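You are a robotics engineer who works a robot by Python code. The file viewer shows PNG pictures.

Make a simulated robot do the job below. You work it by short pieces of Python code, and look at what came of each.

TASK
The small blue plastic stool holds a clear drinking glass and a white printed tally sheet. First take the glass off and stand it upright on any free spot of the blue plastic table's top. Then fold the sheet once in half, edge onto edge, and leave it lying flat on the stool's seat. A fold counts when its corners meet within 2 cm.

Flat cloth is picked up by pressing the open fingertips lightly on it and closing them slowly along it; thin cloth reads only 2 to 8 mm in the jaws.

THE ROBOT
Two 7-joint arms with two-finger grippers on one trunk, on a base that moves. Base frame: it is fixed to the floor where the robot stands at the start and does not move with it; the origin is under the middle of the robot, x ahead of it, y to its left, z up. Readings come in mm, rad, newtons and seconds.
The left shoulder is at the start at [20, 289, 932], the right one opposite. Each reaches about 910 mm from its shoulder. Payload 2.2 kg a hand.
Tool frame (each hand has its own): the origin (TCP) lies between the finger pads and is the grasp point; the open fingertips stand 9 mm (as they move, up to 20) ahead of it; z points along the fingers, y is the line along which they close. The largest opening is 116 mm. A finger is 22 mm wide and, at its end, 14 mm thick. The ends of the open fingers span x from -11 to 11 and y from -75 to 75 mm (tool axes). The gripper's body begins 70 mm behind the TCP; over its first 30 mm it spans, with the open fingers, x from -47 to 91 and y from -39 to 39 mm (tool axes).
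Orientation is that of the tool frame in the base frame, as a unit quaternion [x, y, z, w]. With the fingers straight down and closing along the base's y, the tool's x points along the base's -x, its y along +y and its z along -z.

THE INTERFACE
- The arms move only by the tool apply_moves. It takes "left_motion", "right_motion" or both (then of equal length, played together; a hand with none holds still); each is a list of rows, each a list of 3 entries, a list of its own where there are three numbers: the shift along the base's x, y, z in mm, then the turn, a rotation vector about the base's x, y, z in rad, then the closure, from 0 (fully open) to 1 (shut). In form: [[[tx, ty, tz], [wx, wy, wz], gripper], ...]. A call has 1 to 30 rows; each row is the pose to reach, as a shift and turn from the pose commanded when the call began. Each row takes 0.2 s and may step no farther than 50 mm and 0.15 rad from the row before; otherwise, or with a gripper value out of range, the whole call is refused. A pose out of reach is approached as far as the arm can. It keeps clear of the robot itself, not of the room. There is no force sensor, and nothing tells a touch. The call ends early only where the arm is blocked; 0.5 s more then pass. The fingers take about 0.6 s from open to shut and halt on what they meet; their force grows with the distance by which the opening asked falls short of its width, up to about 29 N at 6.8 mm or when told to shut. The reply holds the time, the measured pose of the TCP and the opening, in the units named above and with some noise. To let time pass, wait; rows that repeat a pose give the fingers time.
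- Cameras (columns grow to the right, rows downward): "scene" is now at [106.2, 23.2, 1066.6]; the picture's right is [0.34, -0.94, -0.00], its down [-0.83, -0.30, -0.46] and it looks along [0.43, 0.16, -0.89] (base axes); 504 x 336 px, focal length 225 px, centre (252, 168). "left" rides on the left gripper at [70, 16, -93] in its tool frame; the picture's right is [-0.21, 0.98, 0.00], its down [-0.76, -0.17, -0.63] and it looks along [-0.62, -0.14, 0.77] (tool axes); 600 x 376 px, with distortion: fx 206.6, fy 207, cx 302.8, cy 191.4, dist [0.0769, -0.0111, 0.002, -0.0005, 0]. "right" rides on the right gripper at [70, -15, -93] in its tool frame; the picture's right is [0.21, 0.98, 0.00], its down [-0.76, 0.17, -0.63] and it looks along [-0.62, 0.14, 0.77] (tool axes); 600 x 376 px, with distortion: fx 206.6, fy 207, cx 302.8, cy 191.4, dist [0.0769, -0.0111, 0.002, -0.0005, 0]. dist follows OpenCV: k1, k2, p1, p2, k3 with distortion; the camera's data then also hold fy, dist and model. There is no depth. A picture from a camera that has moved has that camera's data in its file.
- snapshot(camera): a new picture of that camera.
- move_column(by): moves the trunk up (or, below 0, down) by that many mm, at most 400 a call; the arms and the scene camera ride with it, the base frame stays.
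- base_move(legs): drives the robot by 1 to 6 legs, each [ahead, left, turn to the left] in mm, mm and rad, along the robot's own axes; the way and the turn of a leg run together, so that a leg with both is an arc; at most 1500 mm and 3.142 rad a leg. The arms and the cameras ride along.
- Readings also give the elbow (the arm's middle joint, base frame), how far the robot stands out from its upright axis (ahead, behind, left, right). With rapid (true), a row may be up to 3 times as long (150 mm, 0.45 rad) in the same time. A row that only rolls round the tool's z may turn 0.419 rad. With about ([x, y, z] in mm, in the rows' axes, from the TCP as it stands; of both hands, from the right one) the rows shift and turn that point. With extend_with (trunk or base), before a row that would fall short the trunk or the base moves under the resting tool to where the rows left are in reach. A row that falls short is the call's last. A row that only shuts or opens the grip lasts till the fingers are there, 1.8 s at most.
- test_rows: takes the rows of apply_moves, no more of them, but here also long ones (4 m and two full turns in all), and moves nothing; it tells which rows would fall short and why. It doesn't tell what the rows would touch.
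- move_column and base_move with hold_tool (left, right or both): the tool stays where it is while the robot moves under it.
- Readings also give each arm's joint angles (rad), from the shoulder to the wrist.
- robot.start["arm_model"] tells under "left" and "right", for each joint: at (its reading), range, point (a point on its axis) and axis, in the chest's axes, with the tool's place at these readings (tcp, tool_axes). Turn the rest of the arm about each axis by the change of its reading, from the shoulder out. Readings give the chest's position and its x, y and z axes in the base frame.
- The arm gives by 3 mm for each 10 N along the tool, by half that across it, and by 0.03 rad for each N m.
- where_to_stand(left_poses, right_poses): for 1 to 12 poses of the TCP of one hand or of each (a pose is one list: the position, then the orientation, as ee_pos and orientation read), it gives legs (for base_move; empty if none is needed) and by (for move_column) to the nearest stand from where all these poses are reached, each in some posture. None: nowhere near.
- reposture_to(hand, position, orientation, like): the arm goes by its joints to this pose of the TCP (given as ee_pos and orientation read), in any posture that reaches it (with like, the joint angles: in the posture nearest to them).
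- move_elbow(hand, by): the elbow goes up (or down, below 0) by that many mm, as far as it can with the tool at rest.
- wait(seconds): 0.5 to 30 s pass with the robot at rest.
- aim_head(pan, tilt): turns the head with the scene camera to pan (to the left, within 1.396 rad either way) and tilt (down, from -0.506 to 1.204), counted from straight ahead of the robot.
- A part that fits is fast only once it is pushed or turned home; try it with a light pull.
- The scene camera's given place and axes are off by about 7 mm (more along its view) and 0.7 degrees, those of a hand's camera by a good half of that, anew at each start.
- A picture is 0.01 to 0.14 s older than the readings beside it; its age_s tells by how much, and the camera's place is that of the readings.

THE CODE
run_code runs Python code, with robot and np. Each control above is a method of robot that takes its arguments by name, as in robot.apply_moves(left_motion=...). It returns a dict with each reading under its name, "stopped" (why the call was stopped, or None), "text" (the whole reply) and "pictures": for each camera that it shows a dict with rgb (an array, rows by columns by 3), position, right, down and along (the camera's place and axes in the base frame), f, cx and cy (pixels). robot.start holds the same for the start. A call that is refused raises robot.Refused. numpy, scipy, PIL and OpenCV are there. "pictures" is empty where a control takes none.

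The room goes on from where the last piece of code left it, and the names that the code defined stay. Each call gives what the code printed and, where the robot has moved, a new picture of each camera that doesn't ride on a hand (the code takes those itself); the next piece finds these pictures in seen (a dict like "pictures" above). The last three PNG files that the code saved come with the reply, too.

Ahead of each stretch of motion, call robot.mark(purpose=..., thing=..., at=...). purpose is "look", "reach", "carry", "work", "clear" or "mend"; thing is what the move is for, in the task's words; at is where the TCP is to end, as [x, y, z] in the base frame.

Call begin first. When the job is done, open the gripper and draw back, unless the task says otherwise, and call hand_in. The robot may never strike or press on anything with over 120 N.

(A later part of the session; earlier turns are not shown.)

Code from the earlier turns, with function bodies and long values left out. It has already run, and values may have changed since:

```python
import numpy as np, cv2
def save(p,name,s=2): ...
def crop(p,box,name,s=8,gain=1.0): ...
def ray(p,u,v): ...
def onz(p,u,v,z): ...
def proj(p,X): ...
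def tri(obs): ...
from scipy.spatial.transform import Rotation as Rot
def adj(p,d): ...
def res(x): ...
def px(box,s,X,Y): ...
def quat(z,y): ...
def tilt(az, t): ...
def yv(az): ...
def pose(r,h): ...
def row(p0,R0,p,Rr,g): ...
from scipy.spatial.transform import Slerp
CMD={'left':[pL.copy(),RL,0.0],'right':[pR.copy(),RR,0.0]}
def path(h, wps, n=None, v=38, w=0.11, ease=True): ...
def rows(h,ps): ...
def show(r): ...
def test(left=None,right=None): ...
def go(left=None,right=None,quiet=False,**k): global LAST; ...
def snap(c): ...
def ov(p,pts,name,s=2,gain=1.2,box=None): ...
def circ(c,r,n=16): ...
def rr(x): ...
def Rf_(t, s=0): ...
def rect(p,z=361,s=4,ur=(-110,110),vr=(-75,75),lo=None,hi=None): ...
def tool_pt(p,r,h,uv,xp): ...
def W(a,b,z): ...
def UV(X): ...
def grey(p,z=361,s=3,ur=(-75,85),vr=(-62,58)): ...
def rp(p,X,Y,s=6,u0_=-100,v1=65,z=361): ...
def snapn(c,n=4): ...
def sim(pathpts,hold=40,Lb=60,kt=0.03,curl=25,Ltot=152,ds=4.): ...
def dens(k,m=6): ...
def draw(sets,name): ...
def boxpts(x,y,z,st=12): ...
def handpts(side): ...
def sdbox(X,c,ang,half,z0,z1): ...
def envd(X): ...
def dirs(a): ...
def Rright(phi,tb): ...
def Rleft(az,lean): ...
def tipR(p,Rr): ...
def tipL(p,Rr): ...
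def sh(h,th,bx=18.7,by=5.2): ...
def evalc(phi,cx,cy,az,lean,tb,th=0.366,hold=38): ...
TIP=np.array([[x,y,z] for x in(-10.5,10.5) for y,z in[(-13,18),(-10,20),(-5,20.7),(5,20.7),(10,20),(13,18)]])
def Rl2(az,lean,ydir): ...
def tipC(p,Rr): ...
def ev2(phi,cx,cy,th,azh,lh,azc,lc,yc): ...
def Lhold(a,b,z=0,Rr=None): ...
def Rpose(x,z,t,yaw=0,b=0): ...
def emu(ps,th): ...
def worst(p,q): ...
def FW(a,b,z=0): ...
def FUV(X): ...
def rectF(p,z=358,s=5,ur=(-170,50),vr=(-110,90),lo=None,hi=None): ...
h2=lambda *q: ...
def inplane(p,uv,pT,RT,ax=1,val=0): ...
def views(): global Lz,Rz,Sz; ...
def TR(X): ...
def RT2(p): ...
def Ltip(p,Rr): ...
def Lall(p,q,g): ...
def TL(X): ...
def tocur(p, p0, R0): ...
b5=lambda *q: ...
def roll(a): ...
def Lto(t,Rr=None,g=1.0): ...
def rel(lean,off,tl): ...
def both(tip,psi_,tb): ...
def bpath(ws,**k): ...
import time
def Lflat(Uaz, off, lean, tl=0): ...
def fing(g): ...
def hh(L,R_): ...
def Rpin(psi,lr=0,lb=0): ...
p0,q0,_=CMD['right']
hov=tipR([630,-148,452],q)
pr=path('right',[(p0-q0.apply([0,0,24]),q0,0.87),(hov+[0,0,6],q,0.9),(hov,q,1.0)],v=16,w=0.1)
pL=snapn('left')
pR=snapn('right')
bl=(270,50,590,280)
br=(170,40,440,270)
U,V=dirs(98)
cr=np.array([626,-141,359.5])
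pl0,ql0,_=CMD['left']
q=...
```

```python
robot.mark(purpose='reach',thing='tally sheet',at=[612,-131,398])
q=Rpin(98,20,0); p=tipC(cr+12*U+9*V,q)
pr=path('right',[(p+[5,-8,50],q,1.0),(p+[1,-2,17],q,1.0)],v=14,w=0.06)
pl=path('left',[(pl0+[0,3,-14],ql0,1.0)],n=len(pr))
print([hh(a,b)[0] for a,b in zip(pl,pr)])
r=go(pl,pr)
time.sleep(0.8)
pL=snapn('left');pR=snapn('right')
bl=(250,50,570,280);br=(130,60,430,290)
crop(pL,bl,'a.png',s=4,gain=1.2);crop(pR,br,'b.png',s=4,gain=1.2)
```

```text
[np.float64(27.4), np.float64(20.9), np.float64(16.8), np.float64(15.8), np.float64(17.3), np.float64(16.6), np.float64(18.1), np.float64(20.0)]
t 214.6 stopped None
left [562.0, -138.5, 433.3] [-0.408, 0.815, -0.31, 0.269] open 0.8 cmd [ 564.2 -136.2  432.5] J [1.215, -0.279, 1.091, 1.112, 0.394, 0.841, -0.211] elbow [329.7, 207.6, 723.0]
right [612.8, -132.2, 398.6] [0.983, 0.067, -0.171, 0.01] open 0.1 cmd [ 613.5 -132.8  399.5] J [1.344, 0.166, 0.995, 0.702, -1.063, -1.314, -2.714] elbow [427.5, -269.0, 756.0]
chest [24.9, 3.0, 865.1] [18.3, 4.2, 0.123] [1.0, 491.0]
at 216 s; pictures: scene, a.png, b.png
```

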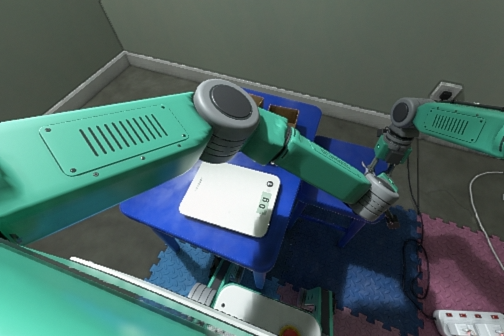

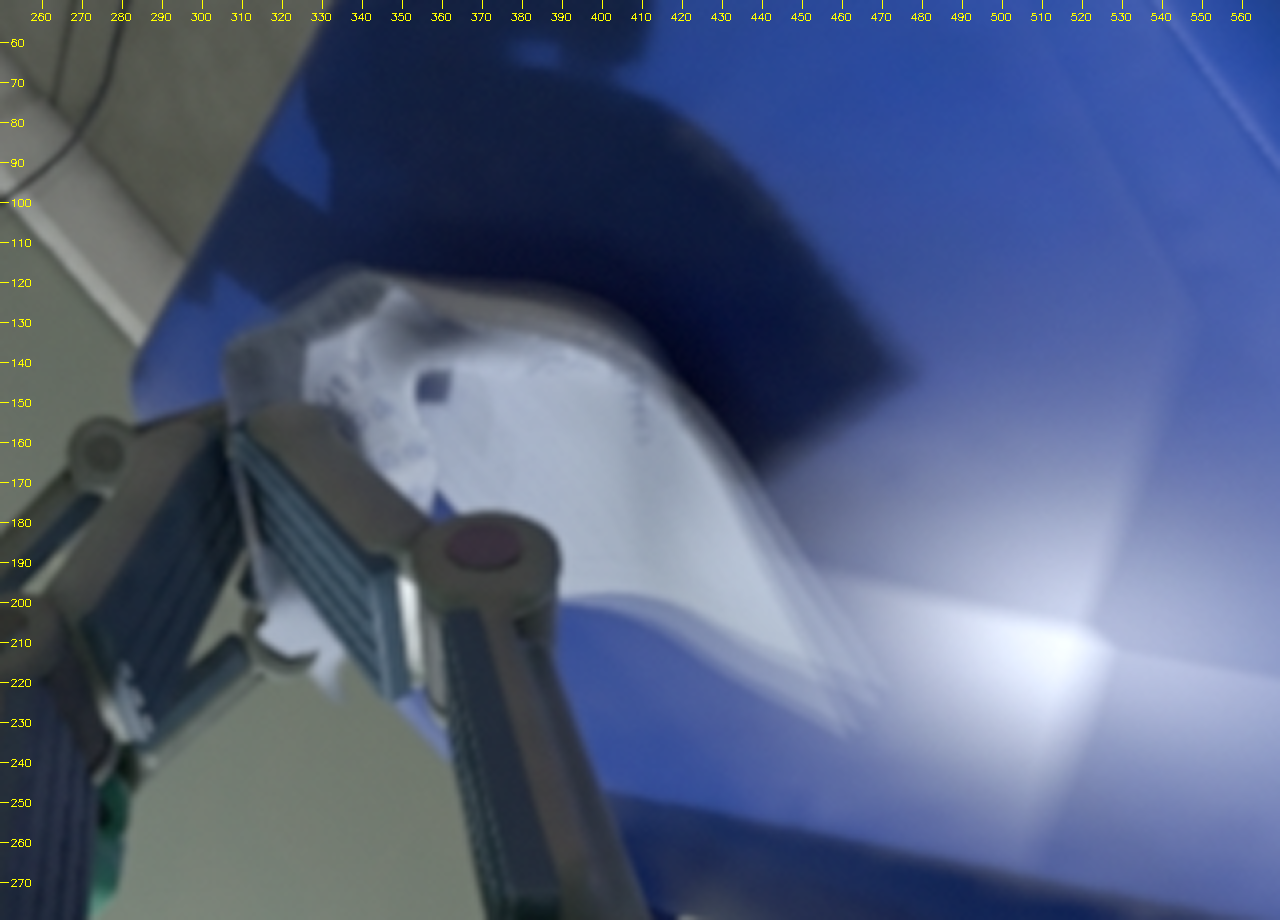

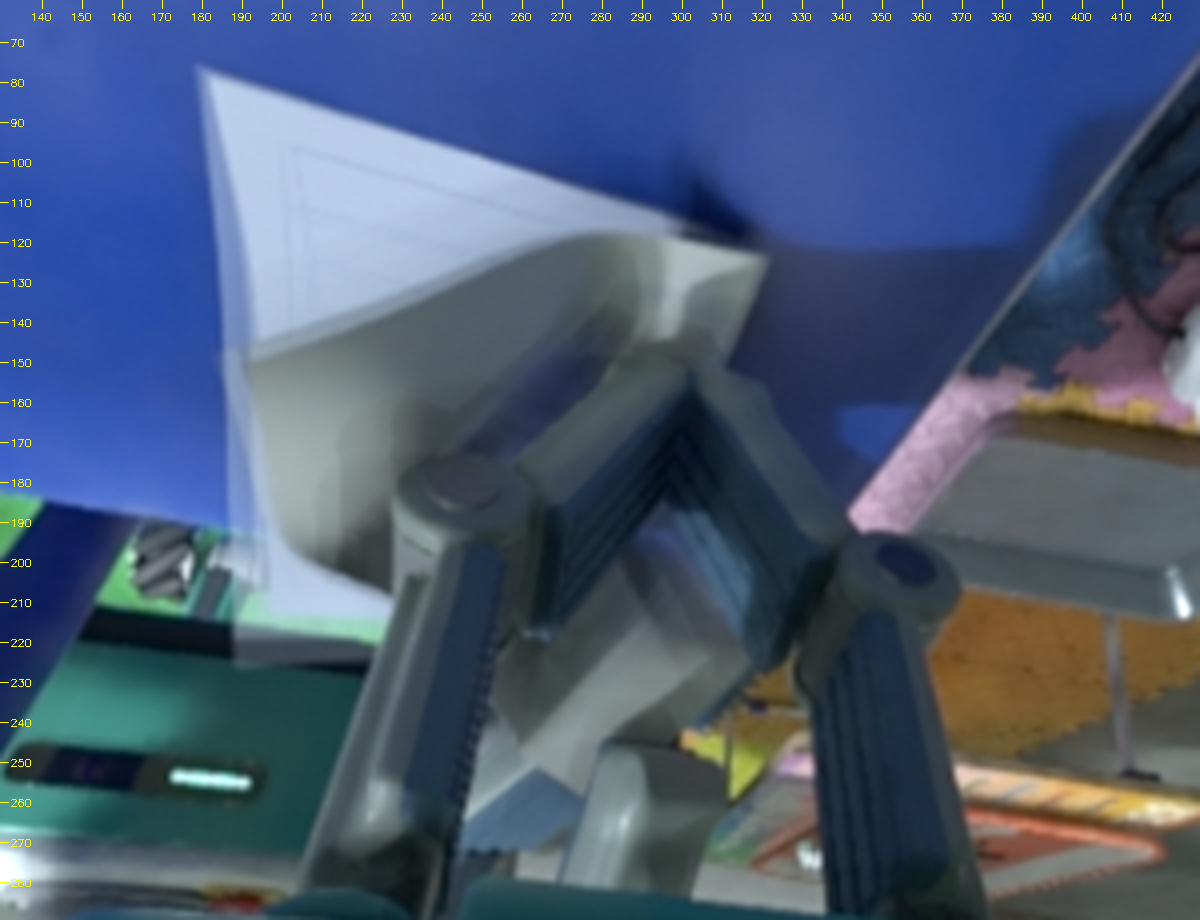

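```python
for z in (358,363,368,373): print(z,'FR',onz(pR,*px(br,4,202,68),z).round(),'foldR',onz(pR,*px(br,4,768,255),z).round(),'crease',onz(pR,*px(br,4,728,365),z).round())
print('FL',tri([(pR,*px(br,4,255,635)),(pL,*px(bl,4,850,715))]))
print('flapR',tri([(pR,*px(br,4,243,358)),(pL,*px(bl,4,335,700))]))
print('tip',q.apply(TIP)[6:]+CMD['right'][0])
```

```text
358 FR [623. -60. 358.] foldR [ 625. -140.  358.] crease [ 600. -143.  358.]
363 FR [627. -62. 363.] foldR [ 629. -138.  363.] crease [ 605. -141.  363.]
368 FR [631. -64. 368.] foldR [ 633. -137.  368.] crease [ 610. -140.  368.]
373 FR [635. -67. 373.] foldR [ 637. -135.  373.] crease [ 615. -138.  373.]
FL (array([525.4, -71.1, 396.3]), [1.9, 1.9])
flapR (array([630.9, -78.4, 409.9]), [3.5, 3.5])
tip [[ 615.40418518 -119.38399618  379.03717008]
 [ 615.14432123 -122.45000039  377.15778483]
 [ 615.6031026  -127.43466074  376.5       ]
 [ 616.99483361 -137.33734143  376.5       ]
 [ 617.92778325 -142.25536177  377.15778483]
 [ 619.02268581 -145.13096597  379.03717008]]
at 216 s; pictures: none, as the robot has not moved
```

```python
robot.mark(purpose='work',thing='tally sheet',at=[612,-128,381])
p=tipC([616,-127,358.6],q)
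pr=path('right',[(p,q,1.0)],v=7)
print([hh(CMD['left'],b)[0] for b in pr])
r=go(right=pr)
time.sleep(0.8)
pL=snapn('left');pR=snapn('right')
bl=(250,50,570,280);br=(130,60,430,290)
crop(pL,bl,'a.png',s=4,gain=1.2);crop(pR,br,'b.png',s=4,gain=1.2)
```

```text
[np.float64(20.9), np.float64(21.7), np.float64(17.8), np.float64(15.4), np.float64(14.6)]
t 217.3 stopped None
left [562.0, -138.4, 433.1] [-0.408, 0.815, -0.311, 0.269] open 0.8 cmd [ 564.2 -136.2  432.5] J [1.213, -0.279, 1.091, 1.11, 0.394, 0.84, -0.213] elbow [329.7, 207.6, 723.0]
right [612.4, -127.6, 383.2] [0.983, 0.067, -0.171, 0.01] open 0.1 cmd [ 613.1 -127.4  381.6] J [1.3, 0.124, 0.993, 0.611, -1.054, -1.318, -2.751] elbow [421.6, -254.1, 741.5]
chest [24.6, 3.1, 865.2] [18.3, 4.2, 0.123] [1.0, 491.0]
at 218 s; pictures: scene, a.png, b.png
```

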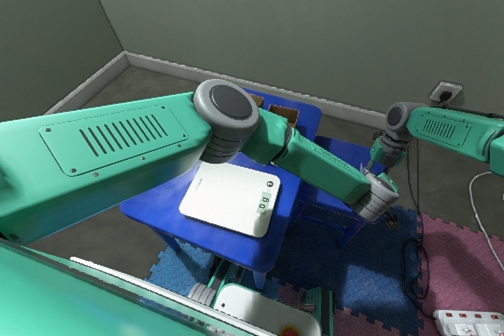

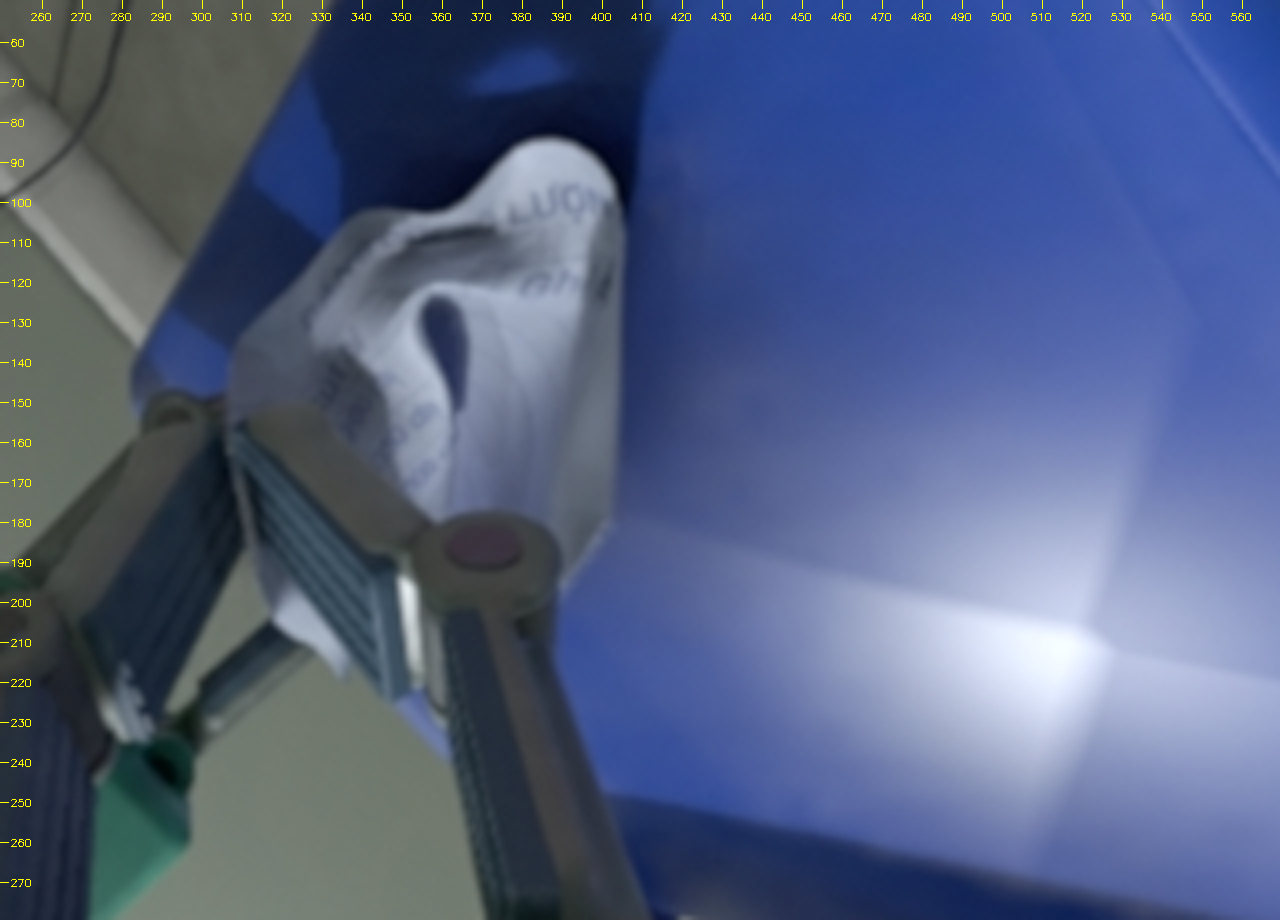

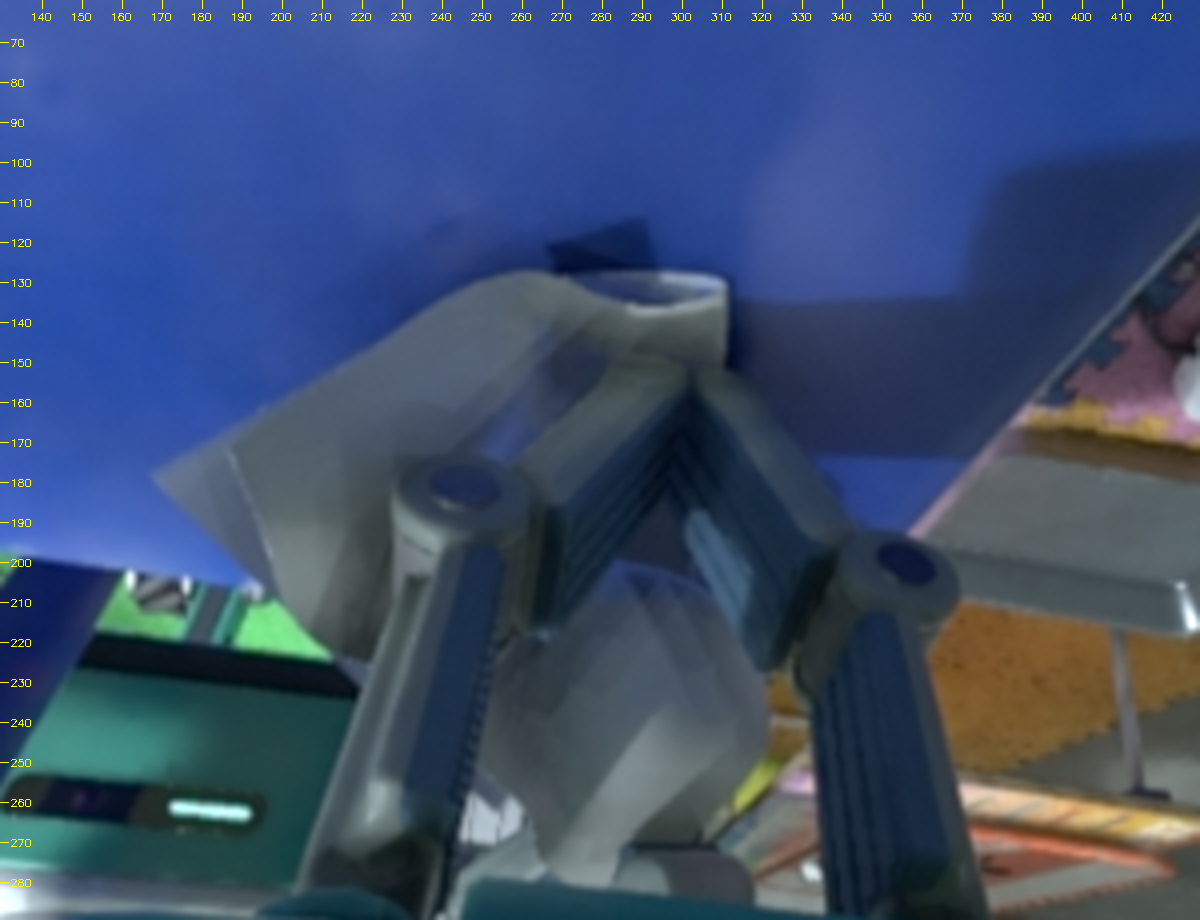

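```python
for z in (360,363,366): print(z,'foldR',onz(pR,*px(br,4,728,282),z).round(1),'crease',onz(pR,*px(br,4,728,365),z).round(1),'edge',onz(pR,*px(br,4,640,273),z).round(1),onz(pR,*px(br,4,560,273),z).round(1))
for z in (370,380,390,400,410): print(z,'FR',onz(pR,*px(br,4,152,477),z).round(),((proj(pL,onz(pR,*px(br,4,152,477),z))-bl[:2]+.5)*4).round(),'flapR',onz(pR,*px(br,4,228,452),z).round(),((proj(pL,onz(pR,*px(br,4,228,452),z))-bl[:2]+.5)*4).round())
for X,Y in[(610,520),(622,240),(550,137),(450,210),(380,208),(235,350)]:
    print(X,Y,[onz(pL,*px(bl,4,X,Y),z).round() for z in (360,370,380,390,400,410)])
ov(pR,[],'b.png',s=2);ov(pL,[],'a.png',s=2)
```

```text
360 foldR [ 632.5 -124.9  360. ] crease [ 617.5 -130.8  360. ] edge [ 629.3 -113.3  360. ] [ 624.8 -103.2  360. ]
363 foldR [ 635.1 -124.   363. ] crease [ 620.6 -129.7  363. ] edge [ 631.9 -112.9  363. ] [ 627.7 -103.1  363. ]
366 foldR [ 637.7 -123.2  366. ] crease [ 623.7 -128.7  366. ] edge [ 634.6 -112.4  366. ] [ 630.5 -103.   366. ]
370 FR [560. -47. 370.] [770. 690.] flapR [574. -60. 370.] [661. 635.]
380 FR [579. -54. 380.] [631. 692.] flapR [592. -65. 380.] [551. 647.]
390 FR [598. -61. 390.] [515. 693.] flapR [609. -70. 390.] [457. 658.]
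400 FR [617. -67. 400.] [416. 695.] flapR [626. -76. 400.] [374. 667.]
410 FR [636. -74. 410.] [330. 696.] flapR [643. -81. 410.] [301. 676.]
610 520 [array([578., -82., 360.]), array([567., -90., 370.]), array([556., -97., 380.]), array([ 544., -105.,  390.]), array([ 533., -112.,  400.]), array([ 522., -119.,  410.])]
622 240 [array([ 544., -133.,  360.]), array([ 535., -136.,  370.]), array([ 527., -139.,  380.]), array([ 519., -142.,  390.]), array([ 511., -145.,  400.]), array([ 503., -147.,  410.])]
550 137 [array([ 545., -151.,  360.]), array([ 536., -153.,  370.]), array([ 528., -154.,  380.]), array([ 520., -155.,  390.]), array([ 511., -156.,  400.]), array([ 503., -157.,  410.])]
450 210 [array([ 567., -151.,  360.]), array([ 557., -152.,  370.]), array([ 546., -153.,  380.]), array([ 536., -155.,  390.]), array([ 526., -156.,  400.]), array([ 515., -157.,  410.])]
380 208 [array([ 580., -158.,  360.]), array([ 569., -159.,  370.]), array([ 557., -160.,  380.]), array([ 546., -160.,  390.]), array([ 534., -161.,  400.]), array([ 523., -161.,  410.])]
235 350 [array([ 655., -153.,  360.]), array([ 636., -154.,  370.]), array([ 618., -155.,  380.]), array([ 600., -156.,  390.]), array([ 582., -157.,  400.]), array([ 564., -158.,  410.])]
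at 218 s; pictures: b.png, a.png
```

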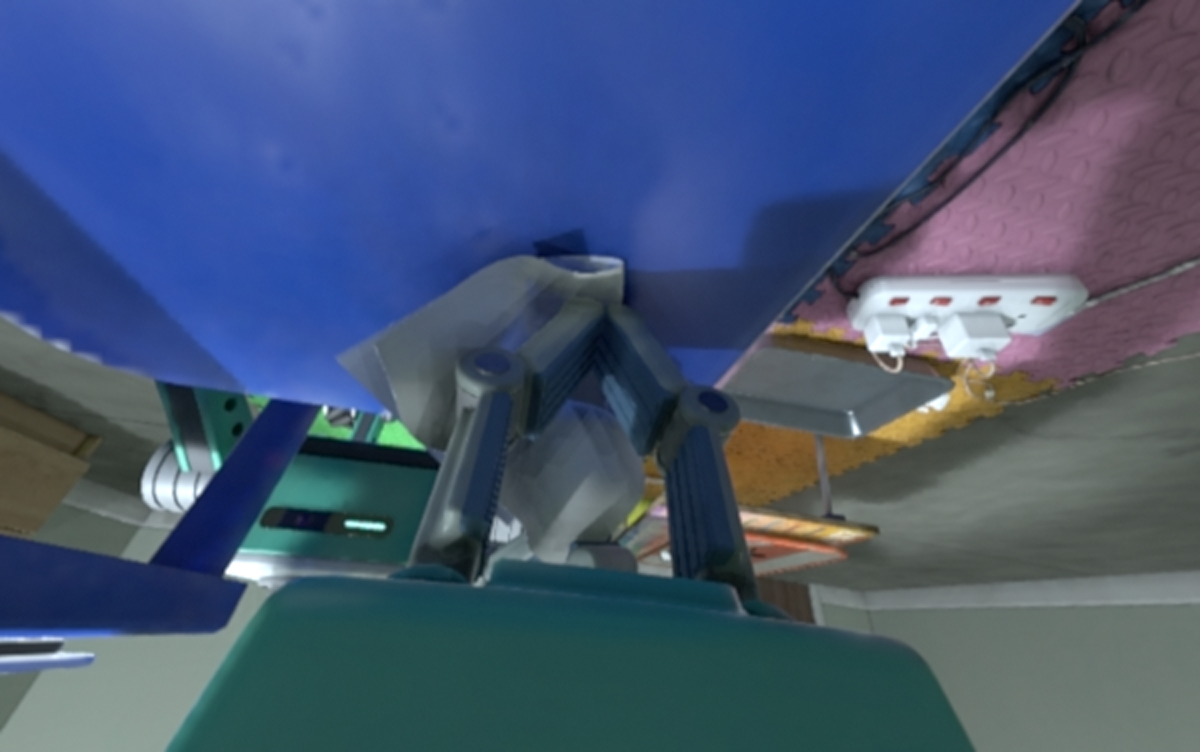

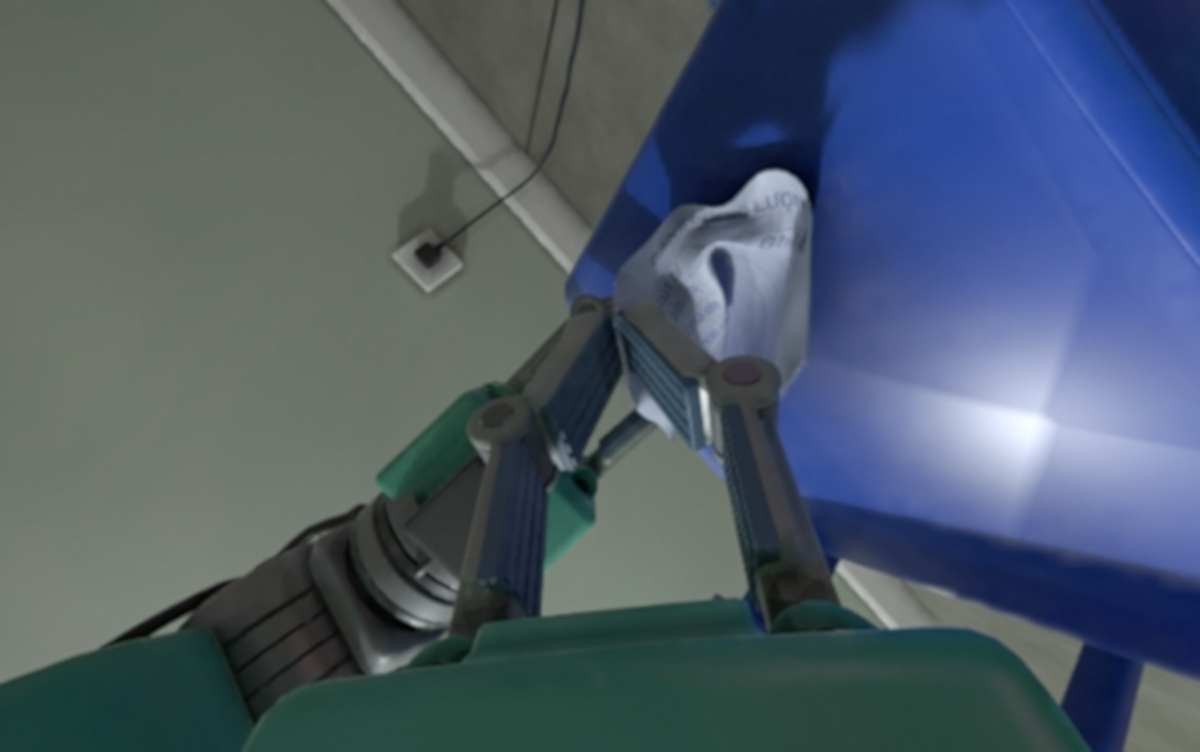

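```python
pL=snapn('left',8);pR=snapn('right',8)
bl=(295,70,425,250);br=(155,115,335,300)
crop(pL,bl,'a.png',s=7,gain=1.4);crop(pR,br,'b.png',s=6,gain=1.6)
print(pL['position'],pR['position'])
```

```text
[ 452.625  -164.9     470.9625] [ 707.3 -100.2  447.4]
at 226 s; pictures: a.png, b.png
```

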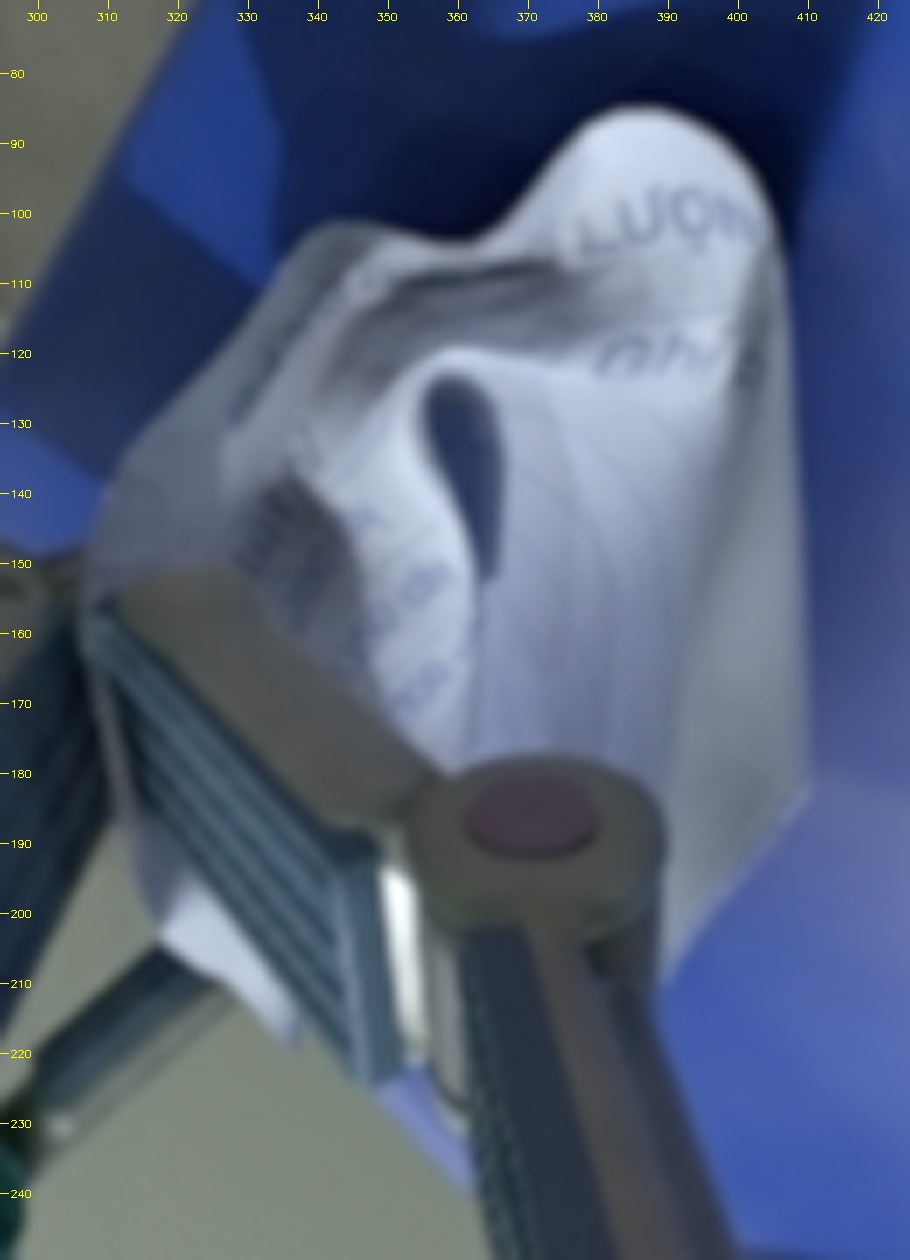

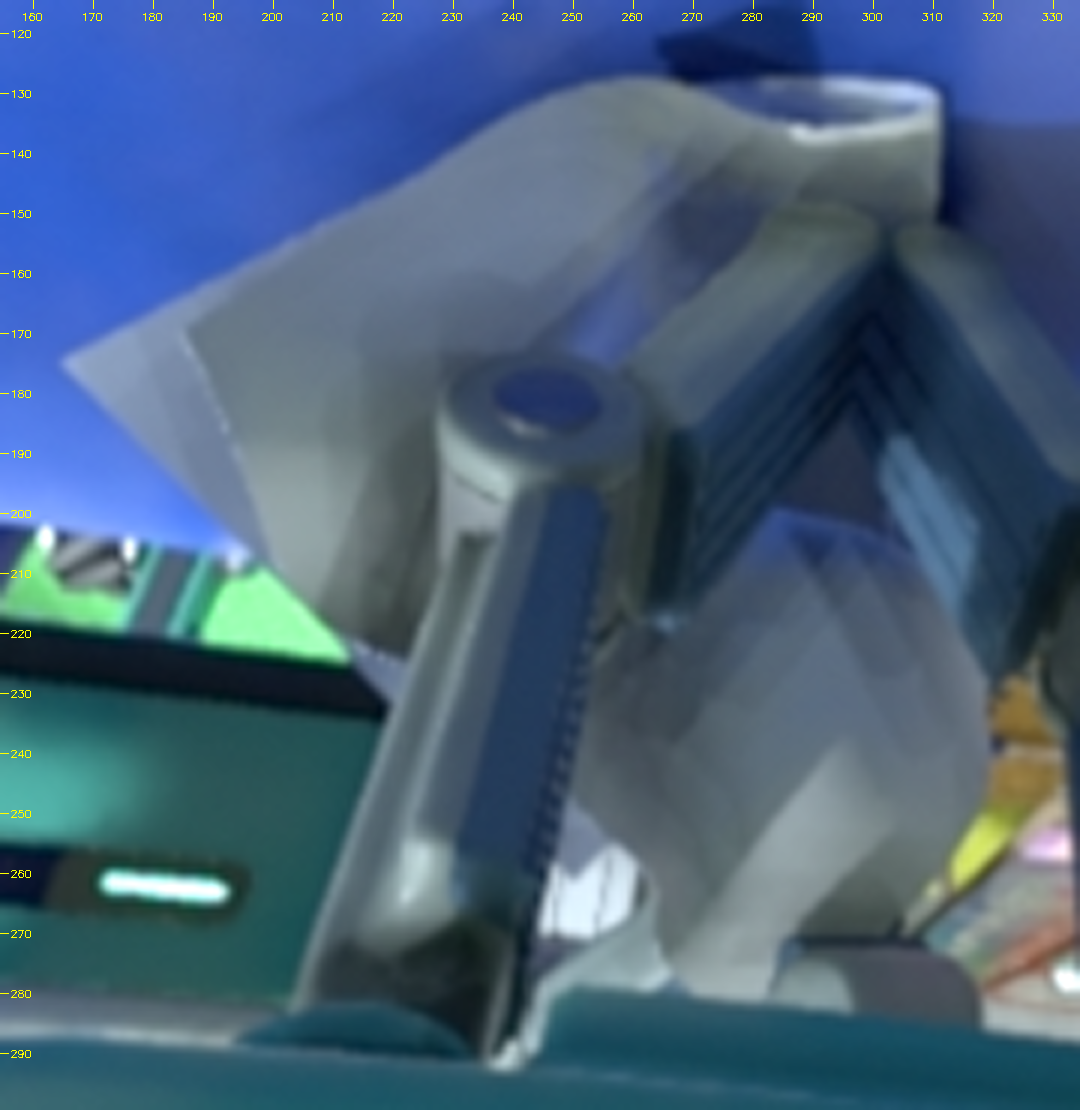

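```python
for z in (390,400,410,420,430): 
    X=onz(pL,*px(bl,7,812,795),z); X2=onz(pL,*px(bl,7,670,985),z); X3=onz(pL,*px(bl,7,640,105),z-20);X4=onz(pL,*px(bl,7,780,280),z-10)
    print(z,[(a.round(),((proj(pR,a)-br[:2]+.5)*6).round()) for a in(X,X2,X3,X4)])
```

```text
390 [(array([ 541., -101.,  390.]), array([512., 691.])), (array([572., -78., 390.]), array([308., 553.])), (array([ 537., -153.,  370.]), array([878., 636.])), (array([ 527., -139.,  380.]), array([767., 702.]))]
400 [(array([ 530., -109.,  400.]), array([545., 797.])), (array([558., -88., 400.]), array([387., 705.])), (array([ 529., -154.,  380.]), array([863., 717.])), (array([ 519., -141.,  390.]), array([763., 784.]))]
410 [(array([ 519., -117.,  410.]), array([577., 897.])), (array([543., -99., 410.]), array([454., 839.])), (array([ 520., -155.,  390.]), array([849., 796.])), (array([ 511., -144.,  400.]), array([759., 865.]))]
420 [(array([ 508., -125.,  420.]), array([606., 993.])), (array([ 528., -110.,  420.]), array([513., 958.])), (array([ 512., -156.,  400.]), array([834., 875.])), (array([ 502., -147.,  410.]), array([756., 945.]))]
430 [(array([ 497., -133.,  430.]), array([ 634., 1083.])), (array([ 513., -121.,  430.]), array([ 566., 1065.])), (array([ 504., -157.,  410.]), array([819., 953.])), (array([ 494., -150.,  420.]), array([ 752., 1024.]))]
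at 226 s; pictures: none, as the robot has not moved
```

```python
robot.mark(purpose='work',thing='tally sheet',at=[532,-102,410])
qf=Lflat(111,28,45); q0=CMD['left'][1]
print('tip now',CMD['left'][0]+q0.apply([0,0,20]))
sl=Slerp([0,1],Rot.concatenate([q0,qf]))
pl=path('left',[(Ltip([558,-121,415],sl(.4)),sl(.4),1.0),(Ltip([543,-107,398],sl(.8)),sl(.8),1.0)],v=8,w=0.04)
print([hh(a,CMD['right'])[0] for a in pl],worst(*pl[-1][:2]),test(left=pl))
r=go(left=pl)
time.sleep(0.8)
pL=snapn('left');pR=snapn('right')
bl=(250,50,480,280);br=(110,80,350,300)
crop(pL,bl,'a.png',s=5,gain=1.4);crop(pR,br,'b.png',s=5,gain=1.4)
```

```text
tip now [ 578.10116629 -141.94222758  419.36269929]
[np.float64(16.0), np.float64(19.5), np.float64(21.7), np.float64(25.4), np.float64(28.1), np.float64(31.2), np.float64(35.6), np.float64(40.9), np.float64(44.5), np.float64(45.3)] (62, array([ -12.,   51., -189.]), array([404.,  16., 509.])) every row is in reach
t 229.4 stopped None
left [530.2, -100.4, 413.2] [-0.388, 0.836, -0.343, 0.181] open 0.8 cmd [531.6 -98.4 412. ] J [1.223, -0.093, 1.086, 1.321, 0.363, 0.681, -0.188] elbow [339.0, 274.4, 720.9]
right [613.6, -128.0, 383.0] [0.983, 0.067, -0.171, 0.01] open 0.1 cmd [ 613.1 -127.4  381.6] J [1.3, 0.122, 0.993, 0.609, -1.054, -1.316, -2.751] elbow [421.6, -254.1, 741.5]
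chest [23.1, 3.2, 865.5] [18.3, 4.2, 0.123] [1.0, 491.0]
at 231 s; pictures: scene, a.png, b.png
```

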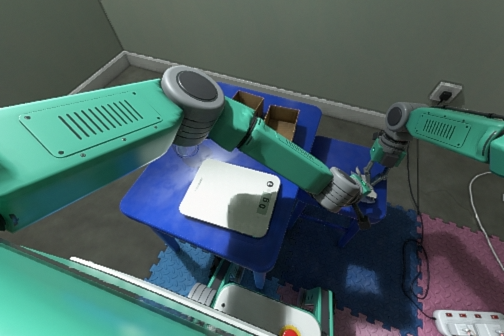

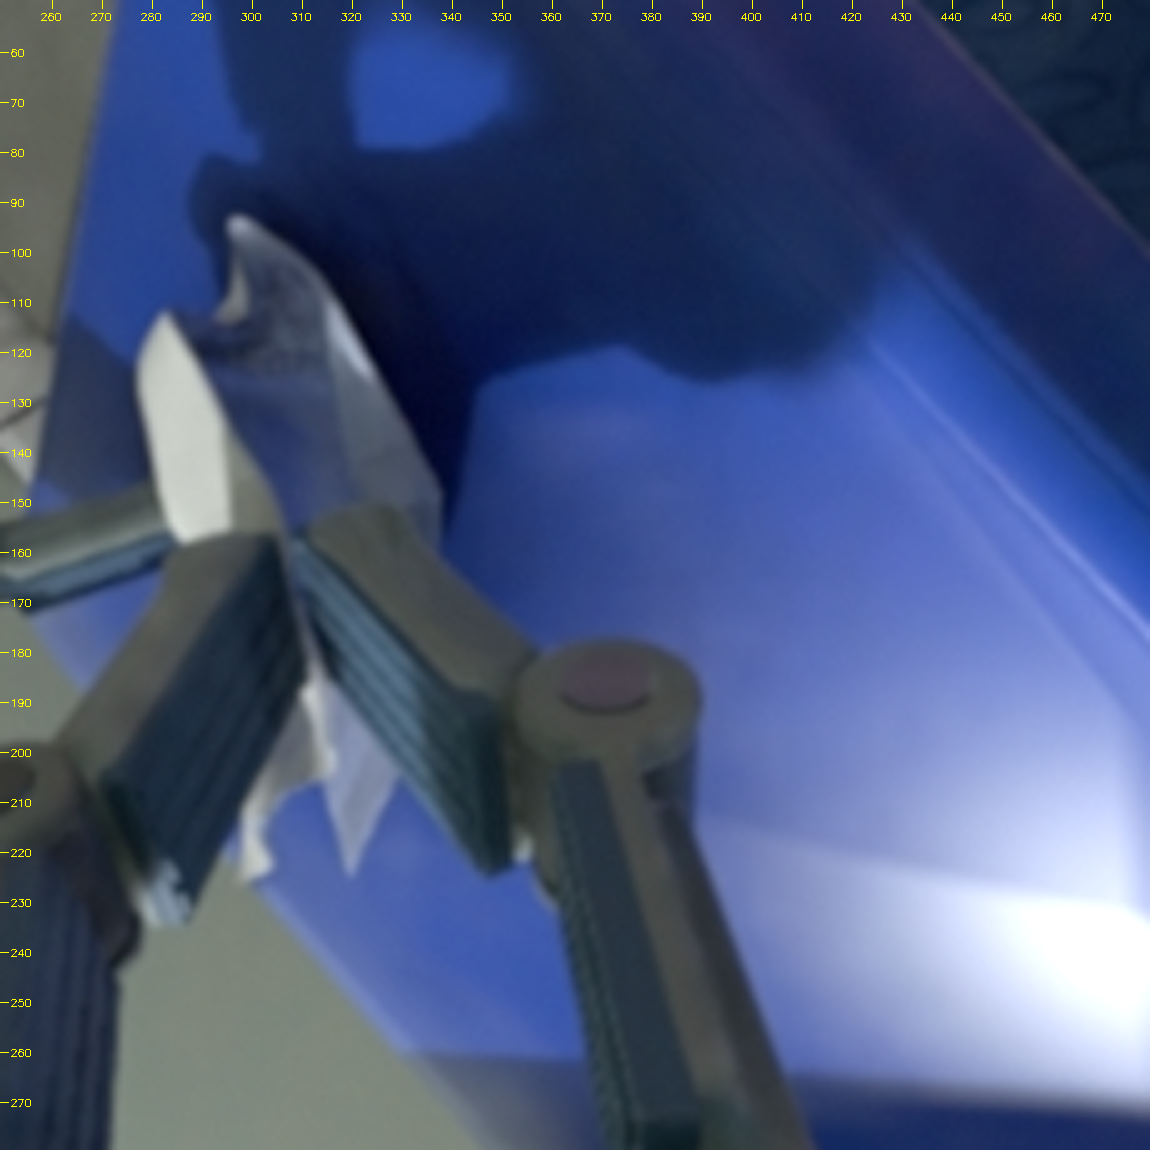

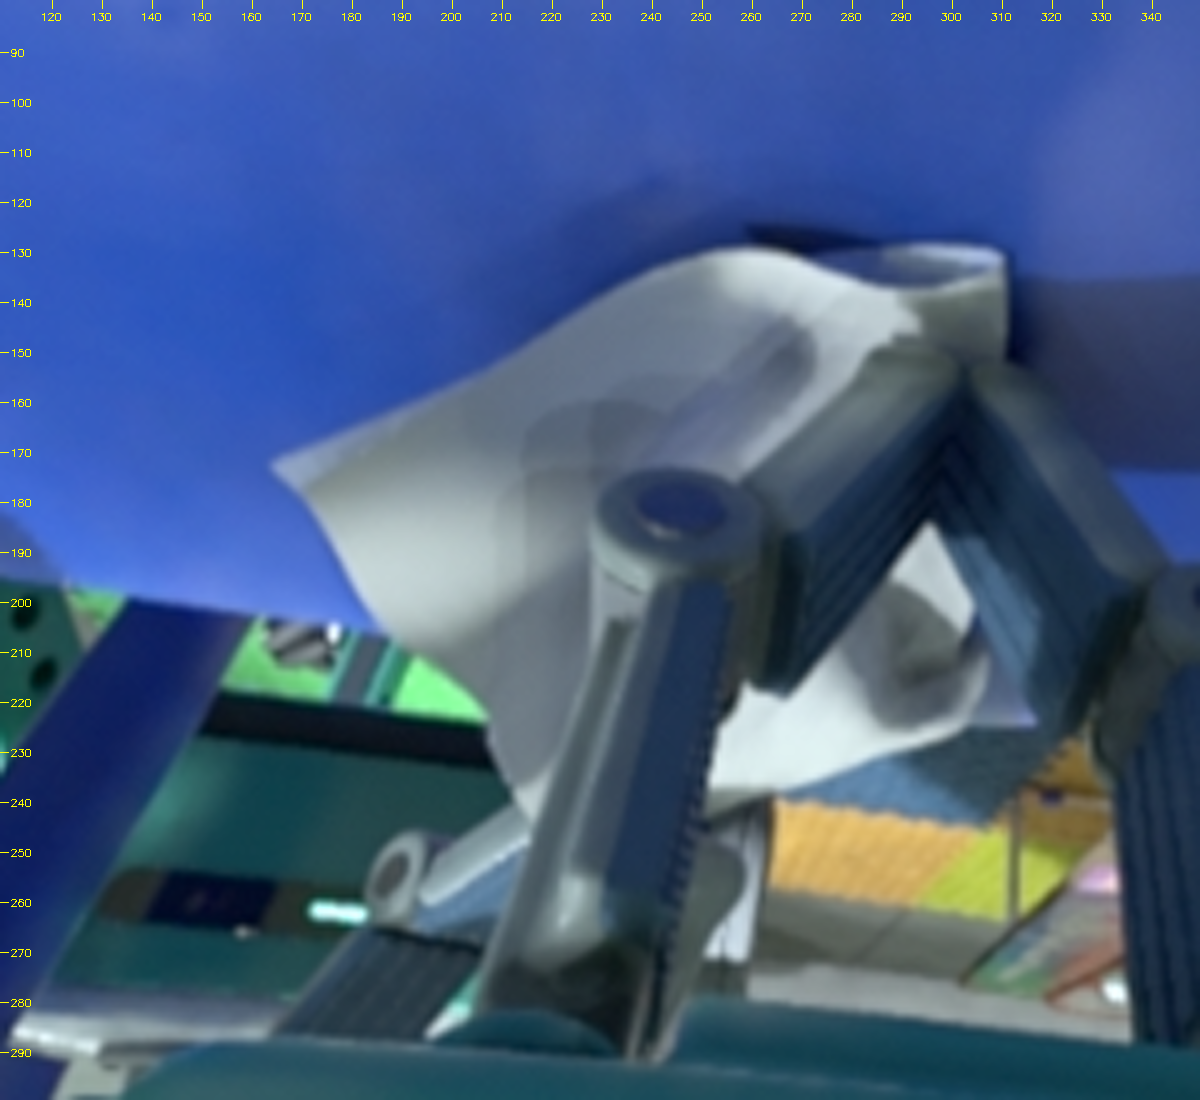

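```python
def both_(X,Y,zs):
    print((X,Y),[(onz(pL,*px(bl,5,X,Y),z).round().tolist(),((proj(pR,onz(pL,*px(bl,5,X,Y),z))-br[:2]+.5)*5).round().tolist()) for z in zs])
both_(442,492,(360,365,370,380,390))
both_(312,266,(360,365,370,380))
both_(238,215,(360,365,370,380))
both_(165,312,(370,380,390,400))
both_(220,320,(360,370,380,390))
print('FR',tri([(pR,*px(br,5,270,465)),(pL,*px(bl,5,352,878))]))
print('flapR',tri([(pR,*px(br,5,305,497)),(pL,*px(bl,5,240,884))]))
print(pL['position'])
sc=snapn('scene'); crop(sc,(330,150,410,230),'c.png',s=10,gain=1.2)
```

```text
(442, 492) [([551.0, -105.0, 360.0], [726.0, 566.0]), ([545.0, -105.0, 365.0], [715.0, 608.0]), ([539.0, -106.0, 370.0], [706.0, 649.0]), ([527.0, -106.0, 380.0], [686.0, 728.0]), ([515.0, -106.0, 390.0], [667.0, 804.0])]
(312, 266) [([544.0, -142.0, 360.0], [924.0, 630.0]), ([539.0, -141.0, 365.0], [904.0, 666.0]), ([533.0, -139.0, 370.0], [884.0, 700.0]), ([522.0, -136.0, 380.0], [845.0, 768.0])]
(238, 215) [([551.0, -156.0, 360.0], [1005.0, 632.0]), ([545.0, -154.0, 365.0], [981.0, 668.0]), ([539.0, -151.0, 370.0], [956.0, 703.0]), ([527.0, -147.0, 380.0], [908.0, 771.0])]
(165, 312) [([566.0, -154.0, 370.0], [1029.0, 645.0]), ([551.0, -150.0, 380.0], [966.0, 728.0]), ([537.0, -145.0, 390.0], [907.0, 807.0]), ([522.0, -140.0, 400.0], [851.0, 881.0])]
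(220, 320) [([570.0, -150.0, 360.0], [1014.0, 576.0]), ([556.0, -146.0, 370.0], [959.0, 659.0]), ([542.0, -142.0, 380.0], [907.0, 738.0]), ([528.0, -138.0, 390.0], [858.0, 813.0])]
FR (array([602.8, -58.5, 389.5]), [0.8, 0.8])
flapR (array([620.9, -68.8, 401.8]), [0.8, 0.8])
[ 424.2  -108.4   465.35]
at 234 s; pictures: c.png
```

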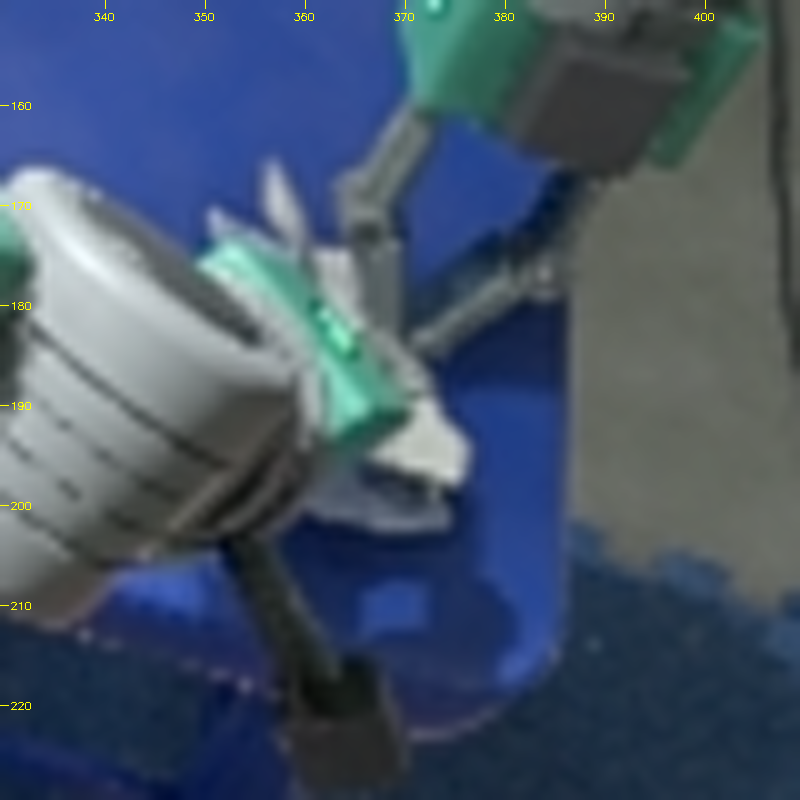

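```python
bs=(330,150,410,230)
print('foldL',tri([(sc,*px(bs,10,448,528)),(pL,*px(bl,5,238,215))]))
print('pleat',tri([(sc,*px(bs,10,462,490)),(pL,*px(bl,5,165,312))]))
print('FL',tri([(sc,*px(bs,10,312,520)),(pL,*px(bl,5,442,492))]))
print('flapR',tri([(sc,*px(bs,10,272,162)),(pL,*px(bl,5,240,884))]))
print('FR',tri([(sc,*px(bs,10,210,207)),(pL,*px(bl,5,352,878))]))
for z in(365,375,385,395,405):
    X=onz(pL,*px(bl,5,442,492),z); print(X.round(),((proj(sc,X)-bs[:2]+.5)*10).round())
print(((proj(sc,CMD['left'][0]+CMD['left'][1].apply([0,0,20]))-bs[:2]+.5)*10).round(),((proj(sc,[616,-127,360])-bs[:2]+.5)*10).round())
```

```text
foldL (array([ 548.8, -157.1,  361.5]), [1.8, 1.8])
pleat (array([ 550.4, -151.7,  380.8]), [2.4, 2.4])
FL (array([ 505.6, -108.8,  400.2]), [3.0, 3.0])
flapR (array([621.7, -70. , 403. ]), [2.1, 2.1])
FR (array([606.1, -59. , 390. ]), [2.3, 2.3])
[ 545. -105.  365.] [273. 459.]
[ 533. -106.  375.] [278. 477.]
[ 521. -106.  385.] [283. 496.]
[ 509. -106.  395.] [287. 516.]
[ 497. -107.  405.] [292. 537.]
[320. 419.] [386. 316.]
at 234 s; pictures: none, as the robot has not moved
```

```python
robot.mark(purpose='work',thing='tally sheet',at=[520,-98,383])
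qf=Lflat(115,28,46)
pf=Ltip([531,-107,368],qf); pf[2]=tipC([0,0,360.3],qf)[2]
print(pf, pf+qf.apply([0,0,20]), worst(pf,qf), Lall(pf,qf,1.0)[:,2].min())
pl=path('left',[(pf+[3,0,14],qf,1.0),(pf,qf,1.0)],v=8,w=0.04)
r=go(left=pl)
time.sleep(0.8)
pL=snapn('left');pR=snapn('right');sc=snapn('scene')
bl=(240,50,440,280);br=(110,80,350,300)
crop(pL,bl,'a.png',s=5,gain=1.4);crop(pR,br,'b.png',s=5,gain=1.4);crop(sc,bs,'c.png',s=10,gain=1.2)
```

```text
[519.51019383 -98.34181003 382.15526807] [ 531.         -107.          368.26210066] (36, array([ -23.,   50., -199.]), array([391.,  27., 484.])) 360.8754718402709
t 235.9 stopped None
left [519.2, -100.9, 384.2] [-0.407, 0.826, -0.349, 0.175] open 0.8 cmd [519.5 -98.3 382.2] J [1.145, -0.096, 1.089, 1.276, 0.278, 0.674, -0.127] elbow [331.0, 269.3, 695.1]
right [613.2, -128.1, 382.9] [0.983, 0.067, -0.172, 0.011] open 0.1 cmd [ 613.1 -127.4  381.6] J [1.3, 0.122, 0.993, 0.609, -1.054, -1.318, -2.751] elbow [421.6, -254.1, 741.5]
chest [23.0, 3.3, 865.6] [18.3, 4.2, 0.123] [1.0, 491.0]
at 236 s; pictures: scene, a.png, b.png, c.png
```

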